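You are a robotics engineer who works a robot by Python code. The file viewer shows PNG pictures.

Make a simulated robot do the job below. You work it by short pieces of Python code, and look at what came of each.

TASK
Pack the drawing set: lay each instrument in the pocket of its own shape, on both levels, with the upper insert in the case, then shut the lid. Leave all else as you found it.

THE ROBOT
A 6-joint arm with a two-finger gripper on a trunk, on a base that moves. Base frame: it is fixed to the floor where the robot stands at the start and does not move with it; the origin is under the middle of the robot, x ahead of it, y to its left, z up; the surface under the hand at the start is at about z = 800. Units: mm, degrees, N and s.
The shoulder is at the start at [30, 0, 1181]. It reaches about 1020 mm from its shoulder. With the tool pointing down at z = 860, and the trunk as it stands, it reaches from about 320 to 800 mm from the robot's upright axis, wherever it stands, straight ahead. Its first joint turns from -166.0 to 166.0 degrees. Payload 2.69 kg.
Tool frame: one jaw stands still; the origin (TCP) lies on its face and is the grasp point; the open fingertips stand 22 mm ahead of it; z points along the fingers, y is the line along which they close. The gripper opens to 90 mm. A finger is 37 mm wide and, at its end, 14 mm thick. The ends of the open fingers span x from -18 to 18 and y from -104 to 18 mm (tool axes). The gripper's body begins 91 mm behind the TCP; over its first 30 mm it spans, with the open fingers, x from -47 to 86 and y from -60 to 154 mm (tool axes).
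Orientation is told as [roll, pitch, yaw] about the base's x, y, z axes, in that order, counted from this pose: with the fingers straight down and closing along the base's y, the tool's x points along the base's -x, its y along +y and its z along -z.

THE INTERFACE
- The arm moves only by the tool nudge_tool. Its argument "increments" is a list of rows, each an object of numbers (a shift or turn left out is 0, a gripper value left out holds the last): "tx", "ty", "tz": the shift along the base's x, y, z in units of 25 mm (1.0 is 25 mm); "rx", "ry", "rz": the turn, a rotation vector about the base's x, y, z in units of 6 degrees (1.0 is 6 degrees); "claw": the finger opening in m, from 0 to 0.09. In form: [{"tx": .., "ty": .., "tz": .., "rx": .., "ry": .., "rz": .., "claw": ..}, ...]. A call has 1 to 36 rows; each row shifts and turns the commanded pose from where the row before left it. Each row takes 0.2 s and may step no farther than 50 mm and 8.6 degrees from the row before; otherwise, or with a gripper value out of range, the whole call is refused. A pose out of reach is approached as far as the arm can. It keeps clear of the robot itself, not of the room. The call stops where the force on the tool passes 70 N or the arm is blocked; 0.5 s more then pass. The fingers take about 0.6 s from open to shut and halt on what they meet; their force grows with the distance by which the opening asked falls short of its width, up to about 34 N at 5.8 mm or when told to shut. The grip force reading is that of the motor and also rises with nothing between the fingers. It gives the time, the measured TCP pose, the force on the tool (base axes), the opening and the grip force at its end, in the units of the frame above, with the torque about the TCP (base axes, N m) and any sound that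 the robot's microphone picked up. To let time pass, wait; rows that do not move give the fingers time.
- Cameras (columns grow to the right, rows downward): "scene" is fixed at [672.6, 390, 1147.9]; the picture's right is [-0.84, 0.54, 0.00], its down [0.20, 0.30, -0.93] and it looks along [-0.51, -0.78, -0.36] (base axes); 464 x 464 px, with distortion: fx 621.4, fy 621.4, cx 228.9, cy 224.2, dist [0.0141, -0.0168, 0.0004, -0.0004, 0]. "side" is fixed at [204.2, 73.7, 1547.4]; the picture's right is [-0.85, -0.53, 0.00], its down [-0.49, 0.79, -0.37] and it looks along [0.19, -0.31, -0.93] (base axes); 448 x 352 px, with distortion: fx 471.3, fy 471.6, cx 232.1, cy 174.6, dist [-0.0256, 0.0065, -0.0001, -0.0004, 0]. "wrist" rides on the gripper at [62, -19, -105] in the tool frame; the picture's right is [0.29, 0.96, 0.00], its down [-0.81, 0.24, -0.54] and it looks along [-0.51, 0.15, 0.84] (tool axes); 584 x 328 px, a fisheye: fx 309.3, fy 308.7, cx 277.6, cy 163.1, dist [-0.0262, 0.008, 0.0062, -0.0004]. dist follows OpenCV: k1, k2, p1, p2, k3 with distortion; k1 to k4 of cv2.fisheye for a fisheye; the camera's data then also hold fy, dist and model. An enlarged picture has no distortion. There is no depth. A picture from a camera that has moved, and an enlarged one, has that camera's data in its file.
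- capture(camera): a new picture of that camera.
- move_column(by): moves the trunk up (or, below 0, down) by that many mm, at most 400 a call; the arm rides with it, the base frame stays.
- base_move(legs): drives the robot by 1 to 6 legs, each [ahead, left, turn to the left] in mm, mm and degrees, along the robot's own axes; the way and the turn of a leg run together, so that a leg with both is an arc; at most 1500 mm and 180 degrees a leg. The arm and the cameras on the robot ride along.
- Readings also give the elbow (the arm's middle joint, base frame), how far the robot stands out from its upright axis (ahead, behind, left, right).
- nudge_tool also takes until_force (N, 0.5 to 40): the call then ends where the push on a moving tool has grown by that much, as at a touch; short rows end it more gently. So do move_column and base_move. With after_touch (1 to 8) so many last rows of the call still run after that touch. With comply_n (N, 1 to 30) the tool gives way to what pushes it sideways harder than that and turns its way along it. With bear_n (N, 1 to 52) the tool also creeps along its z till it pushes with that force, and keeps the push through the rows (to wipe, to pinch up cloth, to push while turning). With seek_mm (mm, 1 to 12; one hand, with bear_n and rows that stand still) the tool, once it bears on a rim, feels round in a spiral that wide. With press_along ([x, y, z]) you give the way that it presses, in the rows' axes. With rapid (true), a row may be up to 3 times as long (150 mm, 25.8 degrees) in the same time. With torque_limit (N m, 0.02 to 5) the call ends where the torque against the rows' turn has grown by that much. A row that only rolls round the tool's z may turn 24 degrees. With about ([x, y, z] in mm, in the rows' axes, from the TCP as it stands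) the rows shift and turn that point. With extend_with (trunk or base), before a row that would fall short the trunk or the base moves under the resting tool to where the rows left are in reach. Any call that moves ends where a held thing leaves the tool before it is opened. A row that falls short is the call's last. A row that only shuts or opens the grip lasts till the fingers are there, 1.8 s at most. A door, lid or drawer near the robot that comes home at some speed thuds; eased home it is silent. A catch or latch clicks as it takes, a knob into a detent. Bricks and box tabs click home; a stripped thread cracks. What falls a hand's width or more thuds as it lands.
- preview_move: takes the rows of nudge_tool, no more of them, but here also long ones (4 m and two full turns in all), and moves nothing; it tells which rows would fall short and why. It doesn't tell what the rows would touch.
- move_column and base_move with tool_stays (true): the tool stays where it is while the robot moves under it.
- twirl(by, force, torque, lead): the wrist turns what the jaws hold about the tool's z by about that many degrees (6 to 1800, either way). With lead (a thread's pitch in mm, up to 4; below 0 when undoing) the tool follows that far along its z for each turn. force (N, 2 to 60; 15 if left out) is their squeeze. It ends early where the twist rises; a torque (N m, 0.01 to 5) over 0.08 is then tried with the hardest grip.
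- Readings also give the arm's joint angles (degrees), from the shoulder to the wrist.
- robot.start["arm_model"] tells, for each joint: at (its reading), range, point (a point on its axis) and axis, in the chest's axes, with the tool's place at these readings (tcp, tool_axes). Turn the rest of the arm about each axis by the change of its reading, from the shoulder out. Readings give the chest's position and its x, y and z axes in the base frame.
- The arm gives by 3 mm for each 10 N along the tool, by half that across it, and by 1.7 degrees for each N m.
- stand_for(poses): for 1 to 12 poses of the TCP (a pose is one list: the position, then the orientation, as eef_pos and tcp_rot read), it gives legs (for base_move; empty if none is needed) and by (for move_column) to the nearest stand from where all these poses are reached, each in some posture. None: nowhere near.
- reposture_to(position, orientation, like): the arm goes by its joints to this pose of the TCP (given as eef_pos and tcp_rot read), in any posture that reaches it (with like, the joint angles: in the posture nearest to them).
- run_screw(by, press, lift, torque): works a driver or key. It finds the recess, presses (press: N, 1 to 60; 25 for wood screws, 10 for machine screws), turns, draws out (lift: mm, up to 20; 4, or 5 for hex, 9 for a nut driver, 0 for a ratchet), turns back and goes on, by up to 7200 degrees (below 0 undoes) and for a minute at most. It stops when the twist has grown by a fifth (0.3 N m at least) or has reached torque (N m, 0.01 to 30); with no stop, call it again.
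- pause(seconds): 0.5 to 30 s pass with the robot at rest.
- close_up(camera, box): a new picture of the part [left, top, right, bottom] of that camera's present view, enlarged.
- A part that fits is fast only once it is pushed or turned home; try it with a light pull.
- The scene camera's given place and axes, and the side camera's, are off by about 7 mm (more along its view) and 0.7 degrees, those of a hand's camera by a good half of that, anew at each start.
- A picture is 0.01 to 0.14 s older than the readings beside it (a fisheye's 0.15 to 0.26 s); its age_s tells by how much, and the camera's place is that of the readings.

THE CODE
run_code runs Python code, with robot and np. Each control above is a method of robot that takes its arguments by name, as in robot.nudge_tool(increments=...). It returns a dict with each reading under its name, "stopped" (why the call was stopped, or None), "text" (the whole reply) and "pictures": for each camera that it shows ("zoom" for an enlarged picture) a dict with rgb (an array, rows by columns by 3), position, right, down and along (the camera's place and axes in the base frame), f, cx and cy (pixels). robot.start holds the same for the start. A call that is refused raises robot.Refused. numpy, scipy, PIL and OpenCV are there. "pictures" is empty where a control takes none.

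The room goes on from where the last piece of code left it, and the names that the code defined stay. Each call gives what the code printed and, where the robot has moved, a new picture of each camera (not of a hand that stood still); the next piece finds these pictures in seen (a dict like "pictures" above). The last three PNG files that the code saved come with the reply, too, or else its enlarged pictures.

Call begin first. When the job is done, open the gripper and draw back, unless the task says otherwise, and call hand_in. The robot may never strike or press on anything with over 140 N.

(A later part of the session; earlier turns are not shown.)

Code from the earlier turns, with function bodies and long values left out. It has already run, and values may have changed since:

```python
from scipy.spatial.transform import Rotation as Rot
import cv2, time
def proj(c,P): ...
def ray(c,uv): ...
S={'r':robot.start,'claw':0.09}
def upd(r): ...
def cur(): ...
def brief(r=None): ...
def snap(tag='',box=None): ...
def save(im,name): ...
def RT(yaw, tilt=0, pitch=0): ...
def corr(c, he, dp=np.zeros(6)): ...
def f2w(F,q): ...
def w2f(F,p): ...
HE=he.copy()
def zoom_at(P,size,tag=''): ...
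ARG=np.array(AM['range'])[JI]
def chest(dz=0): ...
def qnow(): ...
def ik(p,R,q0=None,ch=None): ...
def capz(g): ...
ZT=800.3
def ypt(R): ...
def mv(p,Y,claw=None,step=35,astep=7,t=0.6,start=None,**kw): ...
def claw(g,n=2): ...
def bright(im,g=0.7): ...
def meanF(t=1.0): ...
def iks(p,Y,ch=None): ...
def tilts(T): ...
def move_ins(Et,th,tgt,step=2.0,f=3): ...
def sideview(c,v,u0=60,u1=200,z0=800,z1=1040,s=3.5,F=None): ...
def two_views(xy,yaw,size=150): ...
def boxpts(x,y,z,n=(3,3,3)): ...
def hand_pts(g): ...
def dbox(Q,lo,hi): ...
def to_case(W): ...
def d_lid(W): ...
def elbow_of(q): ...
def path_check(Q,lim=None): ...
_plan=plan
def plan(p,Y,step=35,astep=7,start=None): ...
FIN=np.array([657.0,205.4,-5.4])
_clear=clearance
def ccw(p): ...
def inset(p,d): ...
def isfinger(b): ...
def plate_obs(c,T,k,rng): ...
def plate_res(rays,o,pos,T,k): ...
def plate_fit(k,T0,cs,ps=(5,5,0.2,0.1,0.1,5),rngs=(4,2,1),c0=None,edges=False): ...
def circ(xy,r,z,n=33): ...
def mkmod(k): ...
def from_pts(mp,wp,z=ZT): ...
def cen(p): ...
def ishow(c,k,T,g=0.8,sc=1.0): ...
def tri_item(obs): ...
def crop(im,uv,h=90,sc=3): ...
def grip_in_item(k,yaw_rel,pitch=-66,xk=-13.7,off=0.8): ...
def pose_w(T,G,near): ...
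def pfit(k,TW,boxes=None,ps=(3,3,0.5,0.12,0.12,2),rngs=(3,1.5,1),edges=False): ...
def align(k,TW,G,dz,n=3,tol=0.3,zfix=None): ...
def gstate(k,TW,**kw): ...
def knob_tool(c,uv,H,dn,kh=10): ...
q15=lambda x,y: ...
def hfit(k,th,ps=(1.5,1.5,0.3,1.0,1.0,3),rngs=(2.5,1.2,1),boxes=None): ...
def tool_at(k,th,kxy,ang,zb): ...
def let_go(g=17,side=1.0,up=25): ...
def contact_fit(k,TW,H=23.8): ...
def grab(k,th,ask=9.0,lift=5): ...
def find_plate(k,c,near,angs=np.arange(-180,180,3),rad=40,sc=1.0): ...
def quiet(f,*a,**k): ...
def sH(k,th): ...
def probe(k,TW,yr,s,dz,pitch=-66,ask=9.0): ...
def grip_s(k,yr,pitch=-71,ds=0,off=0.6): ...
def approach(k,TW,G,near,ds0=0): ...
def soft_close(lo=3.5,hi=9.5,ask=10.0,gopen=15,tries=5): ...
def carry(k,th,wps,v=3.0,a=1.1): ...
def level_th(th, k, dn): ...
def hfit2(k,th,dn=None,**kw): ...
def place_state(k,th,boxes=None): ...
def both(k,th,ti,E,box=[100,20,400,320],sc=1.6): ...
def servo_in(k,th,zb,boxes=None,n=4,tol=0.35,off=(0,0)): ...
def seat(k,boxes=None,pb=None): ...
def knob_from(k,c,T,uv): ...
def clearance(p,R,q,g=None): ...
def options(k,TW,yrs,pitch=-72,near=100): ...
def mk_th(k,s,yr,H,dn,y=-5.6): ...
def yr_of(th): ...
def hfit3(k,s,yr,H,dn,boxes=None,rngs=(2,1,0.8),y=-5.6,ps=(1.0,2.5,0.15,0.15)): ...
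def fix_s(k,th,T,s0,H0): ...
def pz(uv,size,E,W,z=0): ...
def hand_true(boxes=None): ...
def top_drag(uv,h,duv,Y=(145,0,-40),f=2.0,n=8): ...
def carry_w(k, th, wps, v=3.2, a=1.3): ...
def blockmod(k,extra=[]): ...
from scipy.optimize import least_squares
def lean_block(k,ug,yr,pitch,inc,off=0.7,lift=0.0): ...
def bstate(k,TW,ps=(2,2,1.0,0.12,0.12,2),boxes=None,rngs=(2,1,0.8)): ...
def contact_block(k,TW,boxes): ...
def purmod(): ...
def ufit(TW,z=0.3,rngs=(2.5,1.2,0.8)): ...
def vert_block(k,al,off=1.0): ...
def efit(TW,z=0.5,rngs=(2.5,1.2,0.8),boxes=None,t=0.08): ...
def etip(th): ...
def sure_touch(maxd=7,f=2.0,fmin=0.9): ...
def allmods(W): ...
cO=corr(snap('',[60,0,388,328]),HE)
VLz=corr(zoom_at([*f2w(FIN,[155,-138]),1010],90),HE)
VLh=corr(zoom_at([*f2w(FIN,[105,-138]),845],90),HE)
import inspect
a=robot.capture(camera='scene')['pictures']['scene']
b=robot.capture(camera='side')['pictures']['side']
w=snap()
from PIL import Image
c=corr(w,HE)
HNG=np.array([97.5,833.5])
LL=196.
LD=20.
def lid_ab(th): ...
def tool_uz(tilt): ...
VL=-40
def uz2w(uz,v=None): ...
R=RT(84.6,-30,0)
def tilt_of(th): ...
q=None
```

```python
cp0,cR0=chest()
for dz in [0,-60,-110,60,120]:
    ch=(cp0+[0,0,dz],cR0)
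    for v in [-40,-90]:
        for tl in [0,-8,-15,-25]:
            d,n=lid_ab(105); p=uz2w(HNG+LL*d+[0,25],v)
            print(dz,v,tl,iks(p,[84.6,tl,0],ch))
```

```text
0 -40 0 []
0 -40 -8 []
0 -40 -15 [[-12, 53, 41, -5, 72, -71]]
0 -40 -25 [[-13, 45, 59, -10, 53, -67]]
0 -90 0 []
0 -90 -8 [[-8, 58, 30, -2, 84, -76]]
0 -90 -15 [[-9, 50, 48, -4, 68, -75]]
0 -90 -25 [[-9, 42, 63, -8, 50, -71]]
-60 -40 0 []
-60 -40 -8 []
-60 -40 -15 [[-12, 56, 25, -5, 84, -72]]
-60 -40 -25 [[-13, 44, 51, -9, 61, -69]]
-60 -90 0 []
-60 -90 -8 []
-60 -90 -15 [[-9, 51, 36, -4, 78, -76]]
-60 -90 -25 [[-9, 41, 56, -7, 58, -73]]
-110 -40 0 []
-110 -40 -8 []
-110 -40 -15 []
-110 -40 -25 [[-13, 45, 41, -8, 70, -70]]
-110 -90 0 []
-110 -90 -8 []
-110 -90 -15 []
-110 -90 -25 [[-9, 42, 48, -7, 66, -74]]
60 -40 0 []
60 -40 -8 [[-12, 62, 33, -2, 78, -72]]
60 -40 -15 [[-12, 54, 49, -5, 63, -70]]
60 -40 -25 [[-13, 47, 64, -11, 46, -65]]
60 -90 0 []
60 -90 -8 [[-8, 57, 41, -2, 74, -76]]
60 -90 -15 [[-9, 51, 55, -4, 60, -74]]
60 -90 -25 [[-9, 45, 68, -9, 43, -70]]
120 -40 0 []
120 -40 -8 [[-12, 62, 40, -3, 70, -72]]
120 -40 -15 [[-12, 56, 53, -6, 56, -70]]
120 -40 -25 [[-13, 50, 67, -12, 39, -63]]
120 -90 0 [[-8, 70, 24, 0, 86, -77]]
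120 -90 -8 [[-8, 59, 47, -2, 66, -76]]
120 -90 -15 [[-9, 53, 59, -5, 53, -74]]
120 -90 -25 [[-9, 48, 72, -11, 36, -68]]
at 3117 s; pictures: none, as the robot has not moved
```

```python
def tilt_of(th): return np.interp(th,[0,20,45,60,82,105],[-33,-36,-34,-27,-15,-15])
for dz,v,yaw in [(0,-70,84.6),(-60,-70,84.6),(-110,-70,84.6),(0,-20,84.6)]:
    ch=(cp0+[0,0,dz],cR0); q=[-9,50,48,-4,68,-75]; print('dz',dz,'v',v)
    for th in range(105,-1,-15):
        d,n=lid_ab(th); cn=HNG+LL*d; p=uz2w(cn,v); Y=[yaw,tilt_of(th),0]
        q,e=ik(p,RT(*Y),q,ch); print('  ',th,np.round(p),np.round(Y[1]),np.round(q),round(e,2),{k:round(x) for k,x in clearance(p,RT(*Y),q).items() if k in('table','cam','case')})
```

```text
dz 0 v -70
   105 [ 798.  122. 1023.] -15.0 [-10.  51.  49.  -4.  66. -73.] 0.0 {'case': 238, 'table': 271, 'cam': 213}
   90 [ 747.  127. 1030.] -15.0 [-11.  41.  66.  -5.  59. -71.] 0.0 {'case': 245, 'table': 277, 'cam': 199}
   75 [ 697.  131. 1023.] -19.0 [-13.  32.  83.  -8.  47. -67.] 0.0 {'case': 228, 'table': 259, 'cam': 192}
   60 [ 650.  136. 1003.] -27.0 [-16.  25. 102. -19.  30. -54.] 0.0 {'case': 199, 'table': 214, 'cam': 200}
   45 [610. 140. 972.] -34.0 [-19.  22. 115. -50.  17. -21.] 0.0 {'case': 175, 'table': 161, 'cam': 224}
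   30 [578. 143. 932.] -35.0 [-21.  23. 123. -82.  15.  14.] 0.0 {'case': 157, 'table': 117, 'cam': 249}
   15 [559. 144. 884.] -35.0 [ -22.   27.  127. -111.   16.   44.] 0.0 {'case': 129, 'table': 69, 'cam': 275}
   0 [552. 145. 834.] -33.0 [ -22.   33.  127. -124.   17.   58.] 0.0 {'case': 89, 'table': 26, 'cam': 295}
dz -60 v -70
   105 [ 798.  122. 1023.] -15.0 [-10.  51.  39.  -4.  75. -74.] 0.0 {'case': 238, 'table': 271, 'cam': 213}
   90 [ 747.  127. 1030.] -15.0 [-11.  40.  59.  -5.  67. -72.] 0.0 {'case': 245, 'table': 277, 'cam': 199}
   75 [ 697.  131. 1023.] -19.0 [-13.  30.  78.  -7.  54. -68.] 0.0 {'case': 228, 'table': 259, 'cam': 192}
   60 [ 650.  136. 1003.] -27.0 [-16.  21.  97. -16.  37. -58.] 0.0 {'case': 199, 'table': 214, 'cam': 200}
   45 [610. 140. 972.] -34.0 [-19.  16. 112. -35.  24. -37.] 0.0 {'case': 175, 'table': 161, 'cam': 224}
   30 [578. 143. 932.] -35.0 [-21.  16. 120. -54.  18. -15.] 0.0 {'case': 157, 'table': 117, 'cam': 249}
   15 [559. 144. 884.] -35.0 [-22.  20. 125. -80.  16.  12.] 0.0 {'case': 129, 'table': 69, 'cam': 275}
   0 [552. 145. 834.] -33.0 [-22.  25. 126. -97.  14.  30.] 0.0 {'case': 89, 'table': 26, 'cam': 295}
dz -110 v -70
   105 [ 798.  122. 1023.] -15.0 [-10.  55.  23.  -4.  87. -75.] 0.0 {'case': 238, 'table': 271, 'cam': 213}
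   90 [ 747.  127. 1030.] -15.0 [-11.  40.  51.  -4.  74. -73.] 0.0 {'case': 245, 'table': 277, 'cam': 199}
   75 [ 697.  131. 1023.] -19.0 [-13.  29.  72.  -7.  61. -69.] 0.0 {'case': 228, 'table': 259, 'cam': 192}
   60 [ 650.  136. 1003.] -27.0 [-16.  19.  93. -14.  44. -61.] 0.0 {'case': 199, 'table': 214, 'cam': 200}
   45 [610. 140. 972.] -34.0 [-19.  13. 108. -27.  30. -45.] 0.0 {'case': 175, 'table': 161, 'cam': 224}
   30 [578. 143. 932.] -35.0 [-21.  12. 117. -40.  23. -31.] 0.0 {'case': 157, 'table': 117, 'cam': 249}
   15 [559. 144. 884.] -35.0 [-22.  14. 123. -57.  18. -12.] 0.0 {'case': 129, 'table': 69, 'cam': 275}
   0 [552. 145. 834.] -33.0 [-22.  19. 125. -69.  15.   1.] 0.0 {'case': 89, 'table': 26, 'cam': 295}
dz 0 v -20
   105 [ 803.  172. 1023.] -15.0 [-14.  55.  41.  -5.  70. -69.] 0.0 {'case': 238, 'table': 271, 'cam': 168}
   90 [ 752.  176. 1030.] -15.0 [-15.  44.  61.  -6.  61. -67.] 0.0 {'case': 245, 'table': 277, 'cam': 151}
   75 [ 702.  181. 1023.] -19.0 [-18.  35.  79. -10.  49. -62.] 0.0 {'case': 228, 'table': 259, 'cam': 142}
   60 [ 655.  186. 1003.] -27.0 [-21.  27.  98. -22.  33. -48.] 0.0 {'case': 199, 'table': 214, 'cam': 153}
   45 [614. 189. 972.] -34.0 [-24.  24. 111. -49.  21. -17.] 0.0 {'case': 175, 'table': 161, 'cam': 181}
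   30 [583. 192. 932.] -35.0 [-26.  25. 118. -74.  18.   9.] 0.0 {'case': 157, 'table': 117, 'cam': 210}
   15 [564. 194. 884.] -35.0 [-27.  29. 122. -97.  18.  35.] 0.0 {'case': 129, 'table': 69, 'cam': 239}
   0 [557. 195. 834.] -33.0 [ -27.   35.  122. -108.   18.   48.] 0.0 {'case': 89, 'table': 26, 'cam': 262}
at 3117 s; pictures: none, as the robot has not moved
```

```python
VL=-70
mv([600,-120,1050],[-100,0,-5],step=20,astep=5); brief(); print(np.round(qnow()))
mv([600,-100,1050],[84.6,0,0],step=20,astep=7,claw=0.05); brief(); print(np.round(qnow()))
```

```text
t 3120.9 pos [600.1, -120.5, 1048.8] rot [0.1, 5.2, -100.0] F [-0.3, -0.1, 0.0] T [0.01, -0.01, 0.0] gap 22.3 gf 0.0 stop None
[14. 27. 86.  6. 67. 84.]
t 3127.4 pos [600.3, -99.1, 1048.5] rot [0.0, -0.1, 84.8] F [0.0, 0.0, -0.3] T [0.0, -0.03, -0.03] gap 50.3 gf 0.0 stop None
[ 10.  26.  87.   0.  67. -95.]
at 3127 s; pictures: scene, wrist, side
```

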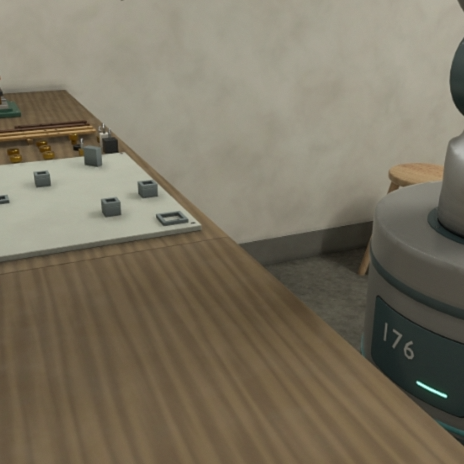

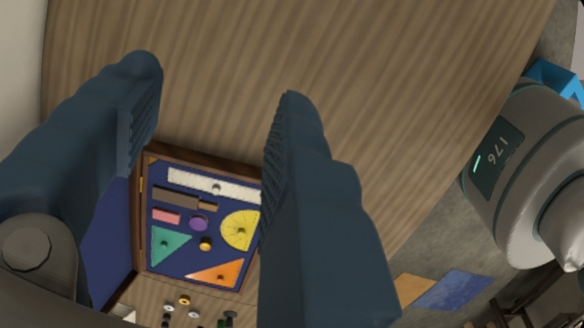

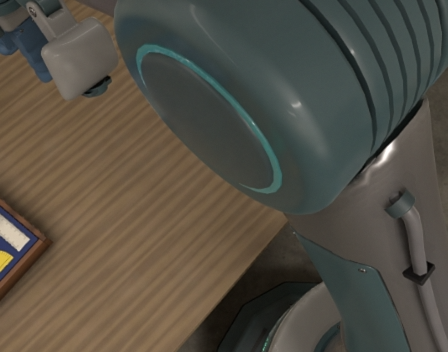

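```python
mv(uz2w([70,1075],-200),[84.6,-15,0],step=18,astep=4)
mv(uz2w([138,1072],-150),[84.6,-15,0],step=12,astep=4); brief(); print(np.round(qnow()))
w1=snap(); c1=corr(w1,HE)
def lid_pts(th,F=None,L=LL,D=LD,H=HNG,v0=-138.5,v1=136):
    F=FIN if F is None else F
    d,n=lid_ab(th); out=[]
    for a,b in [(L,0),(L,D),(0,D),(0,0)]:
        uz=H+a*d+b*n; out.append([np.r_[f2w(F,[uz[0],v]),uz[1]] for v in (v0,v1)])
    return np.array(out)
def draw_lid(c,th,s=2,**kw):
    im=bright(cv2.resize(c['rgb'],None,fx=s,fy=s,interpolation=cv2.INTER_CUBIC),0.7).copy(); P=lid_pts(th,**kw)
    E=[(P[i,0],P[i,1]) for i in range(4)]+[(P[i,j],P[(i+1)%4,j]) for i in range(4) for j in range(2)]
    for a,b in E:
        uv=proj(c,a+(b-a)*np.linspace(0,1,25)[:,None])
        for x,y in uv:
            if x>-1000: cv2.circle(im,(int((x+.5)*s),int((y+.5)*s)),1,(0,255,0),-1)
    return im
save(draw_lid(c1,105),'a.png')
```

```text
t 3133.6 pos [780.7, 42.0, 1070.3] rot [-14.9, 0.1, 84.5] F [0.1, -0.7, 0.1] T [-0.01, 0.01, 0.03] gap 50.3 gf 0.1 stop None
[ -4.  44.  54.  -3.  67. -80.]
at 3134 s; pictures: scene, wrist, side, a.png
```

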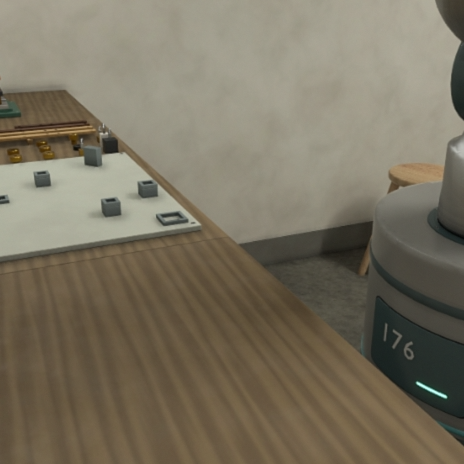

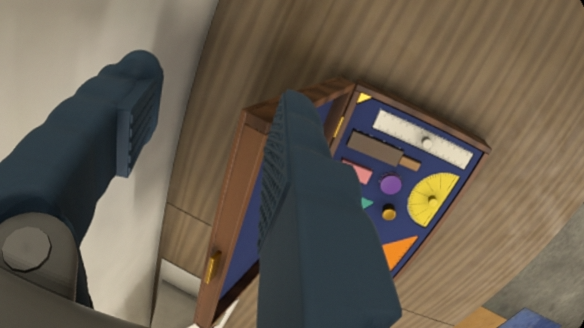

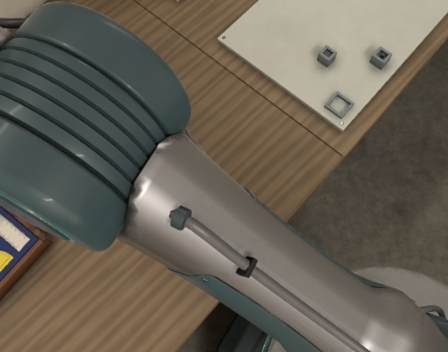

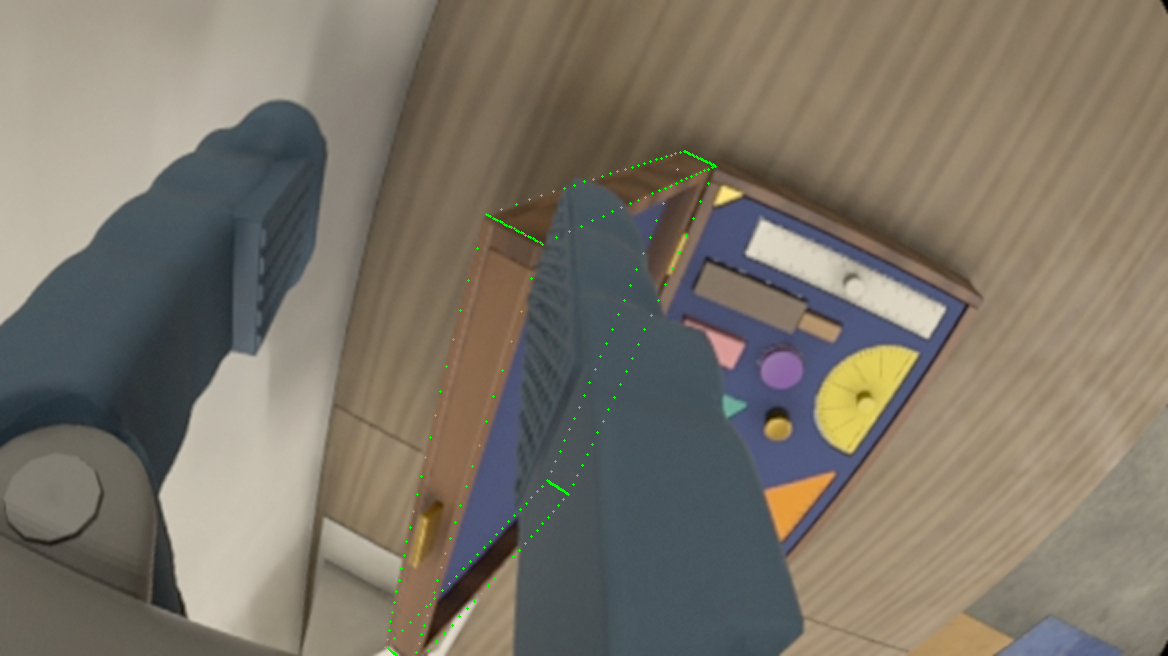

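```python
z1=snap('',[165,220,265,320]); save(bright(z1['rgb'],0.7),'a.png')
z2=snap('',[230,60,400,230]); save(draw_lid(corr(z2,HE),105,s=2),'b.png')
```

```text
at 3134 s; pictures: a.png, b.png
```

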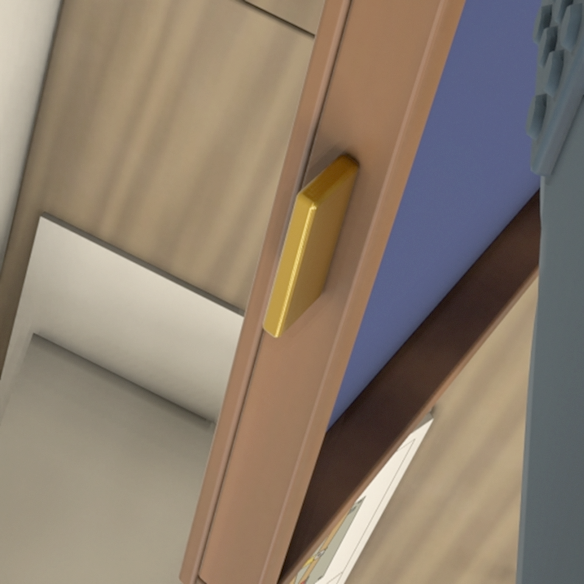

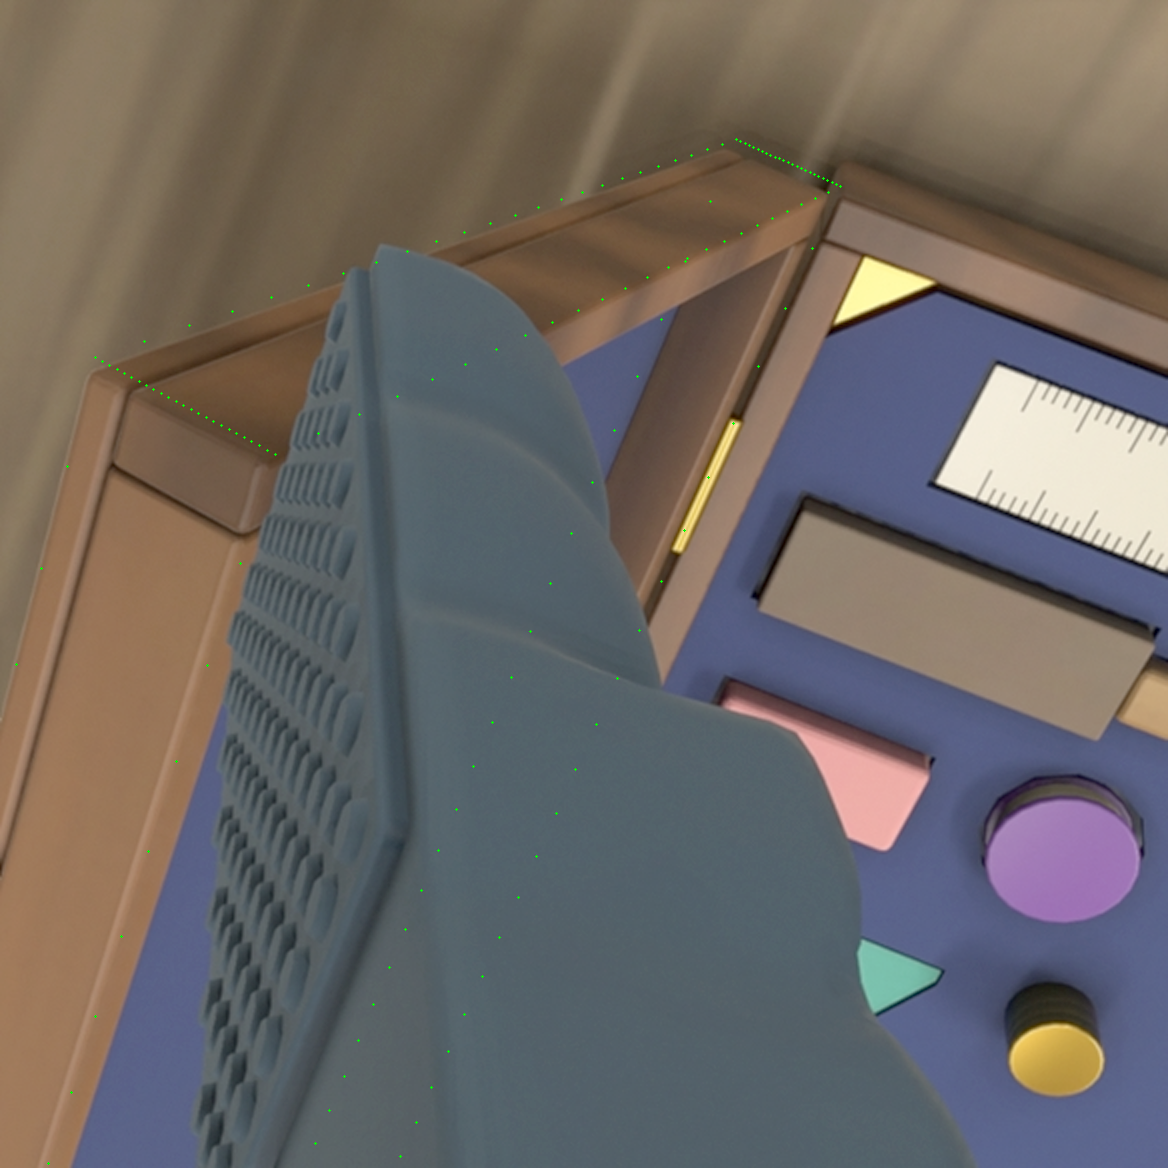

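```python
cz=corr(z1,HE)
def lidP(a,b,v,th=105):
    d,n=lid_ab(th); return uz2w(HNG+a*d+b*n,v)
def res(x):
    v0,v1,b0,b1,L=x
    P=np.array([lidP(LL,b0,v0),lidP(LL+L,b0,v0),lidP(LL+L,b1,v0),lidP(LL+L,b0,v1),lidP(LL+L,b1,v1),lidP(LL,b0,v1),lidP(LL,b1,v0)])
    return (proj(cz,P)-np.array([(360,165),(316,204),(301,193),(278,338),(263,329),(325,286),(346,153)])).ravel()
s=least_squares(res,[-15,15,8,11,10]); print(np.round(s.x,1),np.round(s.fun,1))
# lid faces in the same picture
for name,px in [('inner edge',(415,180)),('inner edge',(330,425)),('outer edge',(272,170)),('outer edge',(215,420))]:
    s=least_squares(lambda x:proj(cz,lidP(LL,x[0],x[1]))-px,[10,0]); print(name,np.round(s.x,1))
```

```text
[-19.1  15.5   5.8   8.8  11.7] [ 1.5 -2.8 -1.3  2.1 -1.   2.1  0.  -1.6  1.5 -3.2 -2.1  4.7  1.3 -1.2]
inner edge [ -4.1 -23.3]
inner edge [-3.5 47.5]
outer edge [21.6 -3.3]
outer edge [20.3 72. ]
at 3134 s; pictures: none, as the robot has not moved
```

```python
VL=-2
for px in [(310,160),(255,352),(314,250),(262,335),(326,150)]:
    d=ray(c1,[(px[0]/2-.25,px[1]/2-.25)])[0]; o=c1['R'].T@(c1['position']-c1['P']); dd=c1['R'].T@d
    print(px,[np.round(o+dd*(x-o[0])/dd[0],1).tolist() for x in (11,0,-11)])
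def mfing(g):
    y,z=capz(g); y0,z0=capz(0); a=np.arctan2(y+50,z+86)-np.arctan2(y0+50,z0+86)
    P=np.vstack([np.array([y0,z0])+7*np.c_[np.cos(np.linspace(0,6.28,24)),np.sin(np.linspace(0,6.28,24))],np.c_[np.zeros(12),np.linspace(0,-28,12)]])
    c_,s_=np.cos(a),np.sin(a); Q=P-[-50,-86]
    return np.c_[Q[:,0]*c_+Q[:,1]*s_,-Q[:,0]*s_+Q[:,1]*c_]+[-50,-86]
print(np.round(mfing(50.3)[[24,-1]],1))
def lid_poly(th):
    d,n=lid_ab(th); AB=np.array([(0,0),(188,0),(196,0),(196,6),(208,6),(208,9),(196,9),(196,20.5),(0,20.5)])
    return HNG+AB[:,:1]*d+AB[:,1:]*n
def tilt_of(th): return float(np.interp(th,[0,20,45,60,82,105],[-33,-35,-33,-26,-16,-16]))
def zt_of(th): return float(np.interp(th,[0,28,45,80,105],[9,-3,-7,-10,-12]))
def tcp_of(th,clr=0,dz=0):
    y,z=tool_uz(tilt_of(th)); P=lid_poly(th); yy=(P[[1,2,4]]@y).max()+clr; zz=P[4]@z-zt_of(th)+dz
    return yy*y+zz*z
def play(th,g,clr=0):
    y,z=tool_uz(tilt_of(th)); p=tcp_of(th,clr); M=p+mfing(g)[:,:1]*y+mfing(g)[:,1:]*z
    C=lid_poly(th).astype(np.float32).reshape(-1,1,2)
    return min(-cv2.pointPolygonTest(C,(float(a),float(b)),True) for a,b in M)
for th in [105,98,90,82,75,65,55,45,30,20,10,0]: print(th,np.round(tcp_of(th),1),[round(play(th,g),1) for g in (24,28,32,36,40,46,55,70)])
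im=np.full((900,1200,3),255,np.uint8); tp=lambda P:np.round(np.c_[(P[:,0]+150)*3.2,(1070-P[:,1])*3.2]).astype(np.int32)
for th,g in [(105,40),(85,30),(65,30),(45,34),(22,50),(0,70)]:
    y,z=tool_uz(tilt_of(th)); p=tcp_of(th); T=lambda Q:p+Q[:,:1]*y+Q[:,1:]*z
    cv2.polylines(im,[tp(lid_poly(th))],True,(150,80,20),1); cv2.polylines(im,[tp(T(mfing(g)))],False,(0,0,255),1)
    cv2.polylines(im,[tp(T(np.array([(0,-40),(0,21.4),(8,20),(14,10),(18,-40)])))],False,(0,120,0),1)
cv2.polylines(im,[tp(np.array([(-98,800),(-98,833),(96.5,833),(96.5,800)]))],True,(0,0,0),1); save(im,'a.png')
```

```text
(310, 160) [[11.0, -52.9, 7.5], [0.0, -61.8, 34.9], [-11.0, -70.8, 62.3]]
(255, 352) [[11.0, -37.4, -54.0], [0.0, -42.7, -41.3], [-11.0, -48.0, -28.5]]
(314, 250) [[11.0, -38.9, -27.7], [0.0, -44.6, -8.6], [-11.0, -50.2, 10.4]]
(262, 335) [[11.0, -37.9, -50.6], [0.0, -43.3, -37.0], [-11.0, -48.7, -23.4]]
(326, 150) [[11.0, -52.0, 15.2], [0.0, -60.8, 44.4], [-11.0, -69.6, 73.7]]
[[-51.1  13.5]
 [-36.8 -10.6]]
105 [ 145.6 1017.1] [1.1, 3.3, 5.8, 8.3, 10.9, 15.4, 22.4, 34.5]
98 [ 122.5 1023.9] [0.9, 4.3, 7.5, 9.9, 12.6, 17.1, 23.9, 34.0]
90 [  95.6 1028. ] [1.0, 4.1, 7.3, 10.4, 13.4, 17.7, 23.6, 33.8]
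82 [  68.9 1028.1] [1.3, 4.4, 7.5, 10.6, 13.5, 17.6, 23.5, 33.9]
75 [  45.6 1024.5] [1.4, 4.6, 7.8, 10.8, 13.7, 17.9, 23.6, 34.1]
65 [  13.3 1014.3] [1.7, 4.9, 8.1, 11.1, 14.0, 18.1, 23.8, 34.4]
55 [-17.2 998.2] [1.7, 4.9, 8.0, 11.0, 13.8, 17.9, 23.6, 34.3]
45 [-44.4 977.1] [1.9, 5.1, 8.1, 11.0, 13.9, 17.9, 23.5, 34.4]
30 [-77.8 939.7] [1.0, 4.3, 7.7, 11.1, 14.6, 19.0, 24.6, 35.3]
20 [-96.1 910.6] [-0.8, 2.1, 5.0, 8.1, 11.3, 16.2, 23.9, 34.3]
10 [-108.9  879.4] [-2.8, -0.5, 1.9, 4.5, 7.1, 11.2, 18.0, 30.6]
0 [-115.4  847. ] [-4.3, -2.7, -1.0, 0.9, 2.9, 6.2, 11.7, 22.4]
at 3134 s; pictures: a.png
```

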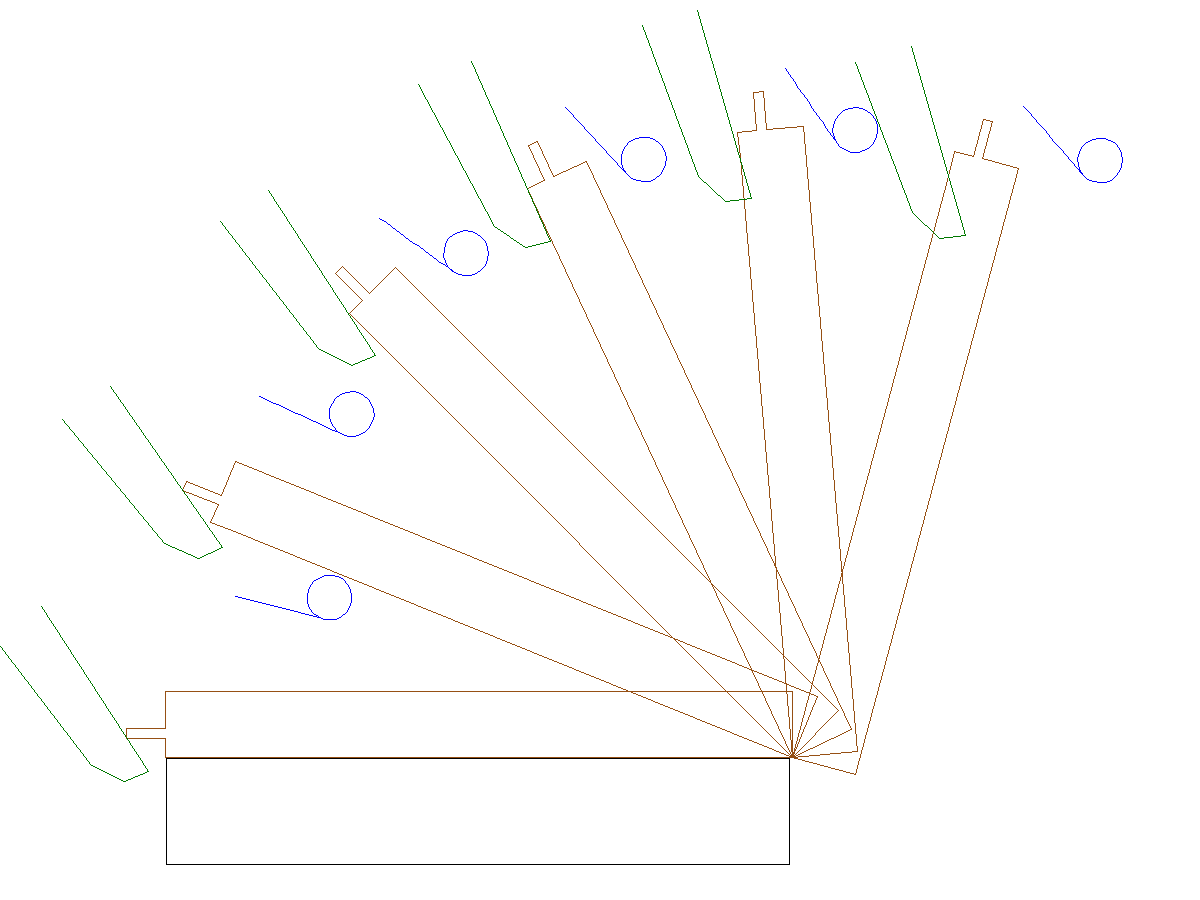

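```python
def zt_of(th): return float(np.interp(th,[0,28,45,60,82,105],[9,-3,-7,-10,-16,-20]))
for th in [105,98,90,82,75,65]: print(th,np.round(tcp_of(th),1),[round(play(th,g),1) for g in (24,28,32,36,40,46)])
pre=tcp_of(105,clr=5,dz=-58); print(pre, iks(uz2w(pre),[84.6,-16,0]), iks(uz2w(tcp_of(105,clr=5)),[84.6,-16,0]))
mv(uz2w(pre),[84.6,-16,0],step=10,astep=3,claw=0.046); brief(); print(np.round(qnow()))
w2=snap(); c2=corr(w2,HE); save(draw_lid(c2,105),'a.png'); print(w2f(FIN,c2['P'][:2]),c2['P'][2],ypt(c2['R']))
```

```text
105 [ 147.8 1009.4] [-0.5, 2.3, 5.2, 8.1, 10.8, 14.6]
98 [ 124.5 1016.8] [-0.2, 2.3, 5.1, 7.9, 10.6, 14.5]
90 [  97.5 1021.7] [0.1, 2.4, 5.2, 8.0, 10.7, 14.6]
82 [  70.5 1022.5] [0.0, 2.6, 5.5, 8.4, 11.1, 14.9]
75 [  47.1 1020.2] [0.6, 3.3, 6.2, 9.1, 11.8, 15.7]
65 [  14.4 1011.8] [1.0, 4.1, 7.2, 10.1, 12.9, 16.9]
[ 127.00388831 1063.75253663] [[-16, 50, 44, -6, 71, -67]] [[-15, 54, 44, -6, 66, -67]]
t 3137.7 pos [784.4, 191.5, 1065.2] rot [-16.1, -0.2, 85.1] F [1.5, -1.6, 0.6] T [0.0, 0.0, 0.04] gap 46.5 gf 0.0 stop None
[-16.  50.  44.  -6.  71. -68.]
[127.72106763  -1.85728403] 1066.1111664971481 [ 85.04905207 -16.1107044    0.18416368]
at 3138 s; pictures: scene, wrist, side, a.png
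```

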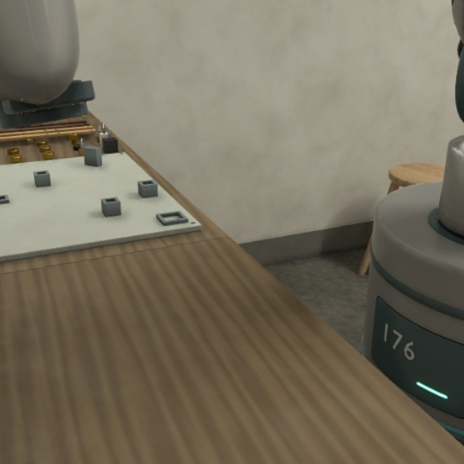

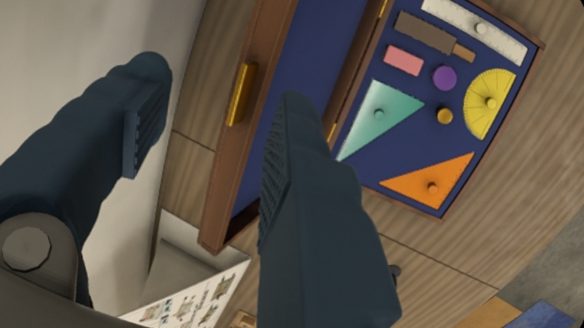

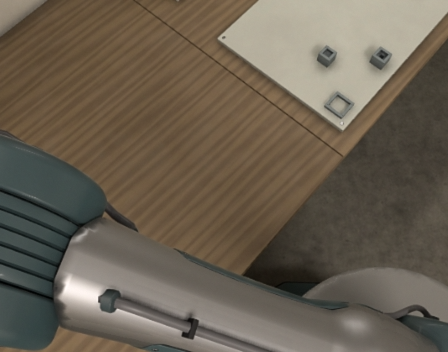

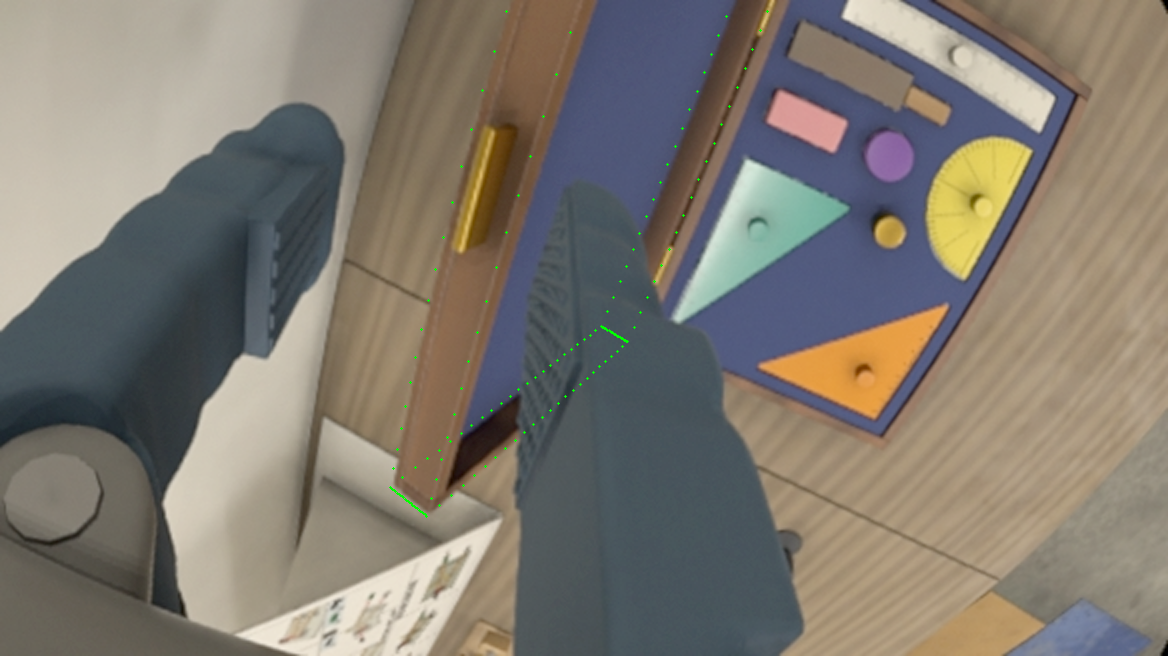

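```python
print(meanF(1.0))
HNG=np.array([96.2,833.5])
def go_uz(pts,tilts,claws=None,f=3.0,yaw=84.7):
    p,R=cur(); rows=[]
    for i,(uz,tl) in enumerate(zip(pts,tilts)):
        p2=uz2w(uz); R2_=RT(yaw,tl,0); d=(p2-p)/25; rv=Rot.from_matrix(R2_@R.T).as_rotvec(degrees=True)/6
        row={k:float(x) for k,x in zip(['tx','ty','tz','rx','ry','rz'],np.r_[d,rv])}
        if claws is not None and claws[i] is not None: row['claw']=float(claws[i])/1000
        rows.append(row); p,R=p2,R2_
    tx=robot.preview_move(increments=rows)['text']
    if 'would fall short' in tx: raise RuntimeError('NOT MOVED: '+tx)
    r=upd(robot.nudge_tool(increments=rows,until_force=f)); brief(); return r['stopped']
def lid_now():
    w=snap(); c=corr(w,HE); print('hand uvz',np.round(w2f(FIN,c['P'][:2]),1),round(c['P'][2],1),np.round(ypt(c['R']),1),np.round(qnow())); return c
pts=[tcp_of(105,clr=5,dz=d) for d in np.linspace(-58,-24,13)[1:]]
go_uz(pts,[-16]*len(pts),f=2.5); print(meanF(0.8)); c3=lid_now(); save(draw_lid(c3,105,H=HNG),'a.png')
```

```text
('[-0.1, -0.24, -0.18]', [0.02, 0.01, -0.01])
t 3142.3 pos [789.6, 190.8, 1031.7] rot [-15.8, 0.4, 84.5] F [-0.4, -0.5, 0.2] T [0.02, 0.0, 0.01] gap 46.5 gf 0.2 stop None
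('[0.12, -0.17, 0.01]', [0.02, 0.0, 0.0])
hand uvz [133.8  -2.5] 1032.2 [ 84.5 -15.8  -0.4] [-16.  51.  46.  -7.  68. -67.]
at 3143 s; pictures: scene, wrist, side, a.png
```

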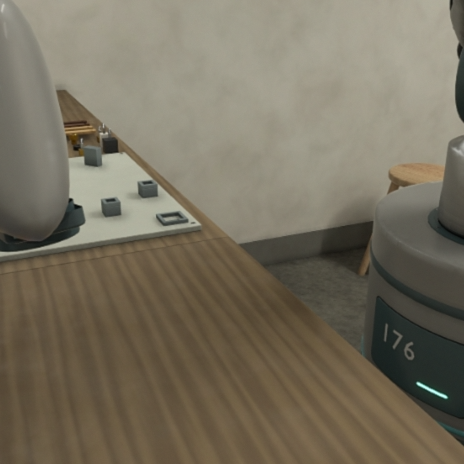

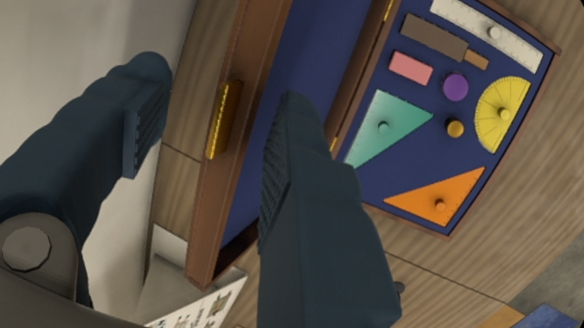

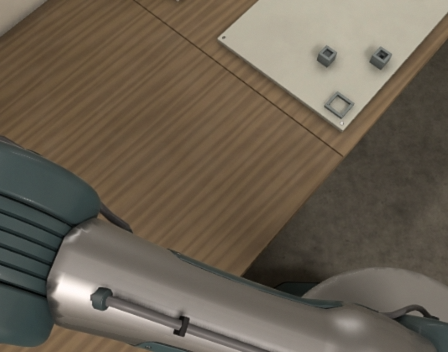

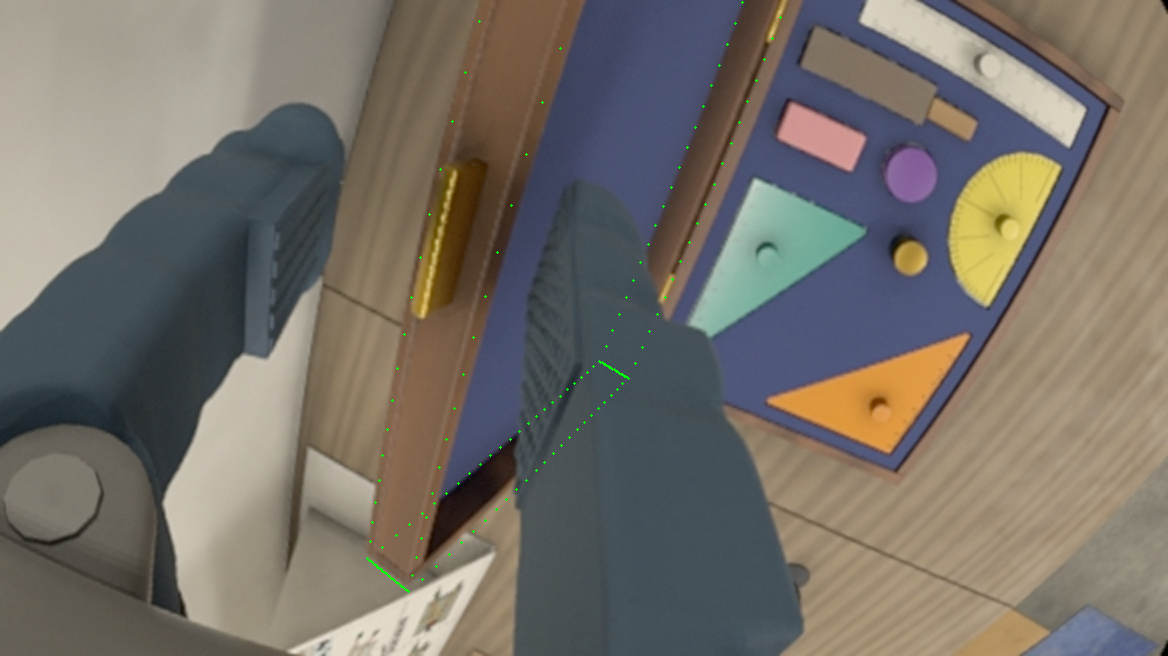

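```python
pts=[tcp_of(105,clr=4,dz=d) for d in np.linspace(-24,0,11)[1:]]
st=go_uz(pts,[-16]*len(pts),f=2.5); print(meanF(0.6))
if not st:
    claw(35,n=3); brief(); print(meanF(0.6))
c3=lid_now(); save(draw_lid(c3,105,H=HNG),'a.png')
```

```text
t 3145.4 pos [801.1, 190.0, 1009.9] rot [-15.9, 0.1, 84.5] F [1.0, 0.2, -0.2] T [0.05, -0.02, 0.02] gap 46.5 gf 0.1 stop None
('[0.04, -0.16, -0.3]', [-0.03, -0.04, -0.01])
t 3147.4 pos [798.5, 189.7, 1009.0] rot [-16.1, -0.4, 84.5] F [-0.5, -0.3, -0.1] T [-0.03, 0.01, 0.06] gap 35.2 gf 0.0 stop None
('[-0.14, -0.06, 0.22]', [0.0, -0.02, -0.01])
hand uvz [142.7  -2.4] 1009.3 [ 84.5 -16.1   0.4] [-16.  53.  46.  -6.  65. -67.]
at 3148 s; pictures: scene, wrist, side, a.png
```

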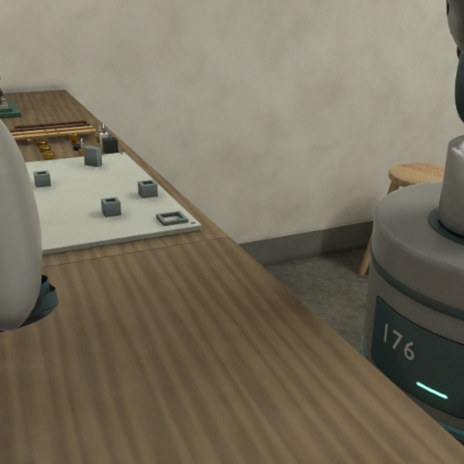

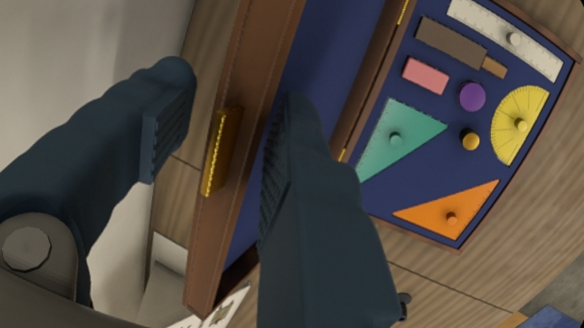

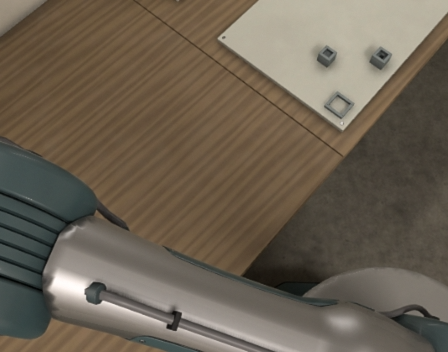

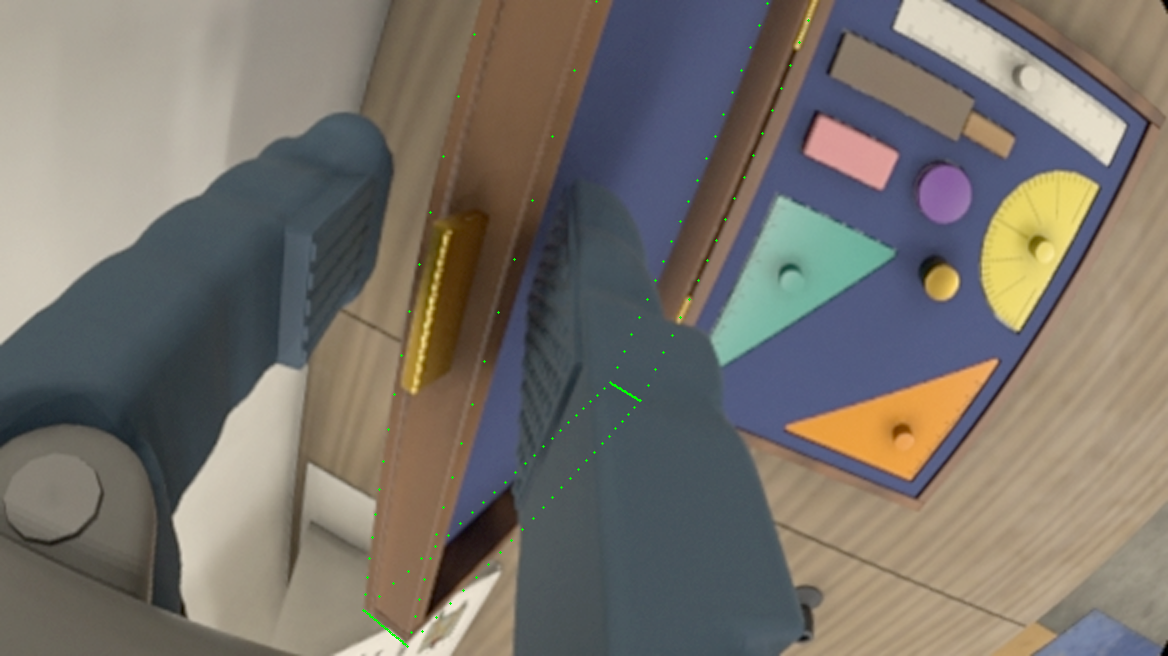

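```python
claw(30,n=2)
ths=np.arange(103,89.9,-0.8)
st=go_uz([tcp_of(t) for t in ths],[tilt_of(t) for t in ths],f=3.5); print(meanF(0.8))
c3=lid_now(); save(draw_lid(c3,ths[-1]+1,H=HNG),'a.png')
```

```text
t 3152.8 pos [753.4, 195.4, 1021.3] rot [-15.8, 0.1, 85.1] F [-0.5, -0.1, -0.4] T [-0.02, 0.03, 0.02] gap 30.6 gf 0.1 stop None
('[-0.18, 0.21, 0.0]', [-0.01, 0.02, -0.01])
hand uvz [97.  -1.3] 1022.1 [ 85.  -15.7  -0.1] [-17.  45.  61.  -7.  60. -65.]
at 3154 s; pictures: scene, wrist, side, a.png
```

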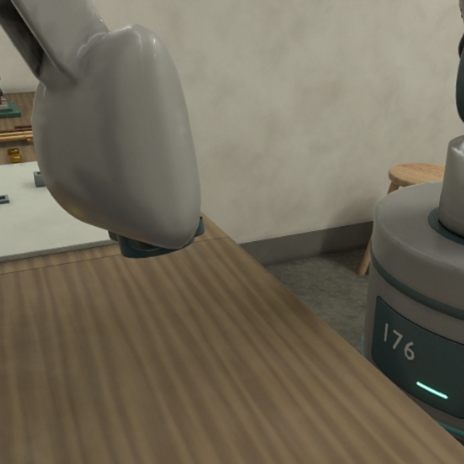

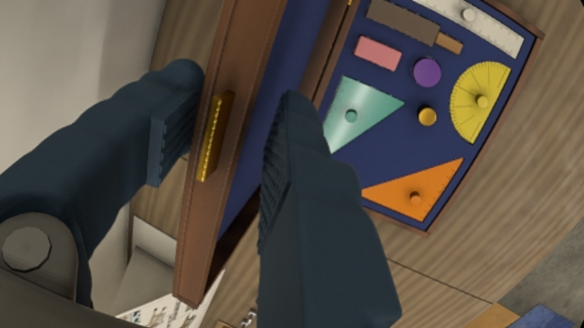

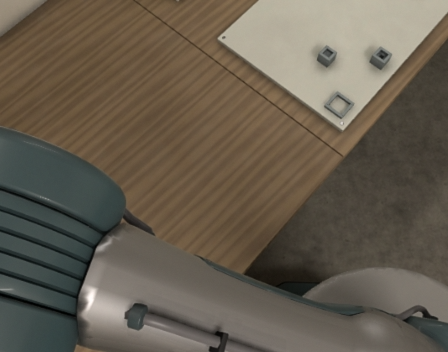

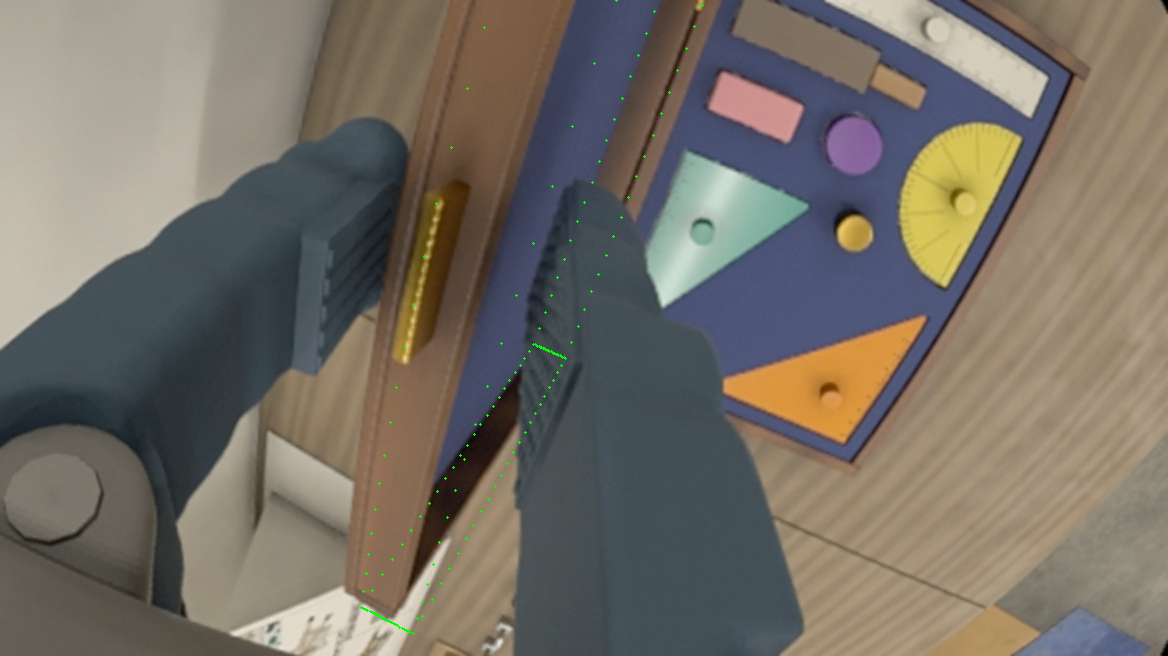

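```python
claw(25.5,n=3); brief()
ths=np.arange(89.5,67.9,-0.8)
st=go_uz([tcp_of(t) for t in ths],[tilt_of(t) for t in ths],f=3.5); print(meanF(0.8),ths[-1])
c3=lid_now(); save(draw_lid(c3,ths[-1],H=HNG),'a.png')
```

```text
t 3154.8 pos [753.5, 195.6, 1021.5] rot [-15.7, 0.4, 85.0] F [0.3, -0.6, 0.2] T [-0.03, 0.0, 0.01] gap 25.2 gf 0.0 stop None
t 3160.7 pos [682.0, 201.8, 1015.1] rot [-21.9, -0.4, 84.4] F [0.2, 0.1, -0.1] T [-0.02, -0.02, 0.02] gap 25.2 gf 0.0 stop None
('[0.1, 0.3, 0.06]', [-0.04, -0.02, -0.01]) 68.70000000000007
hand uvz [25.8 -2.7] 1015.4 [ 84.5 -21.9   0.4] [-20.  32.  86. -13.  43. -56.]
at 3162 s; pictures: scene, wrist, side, a.png
```

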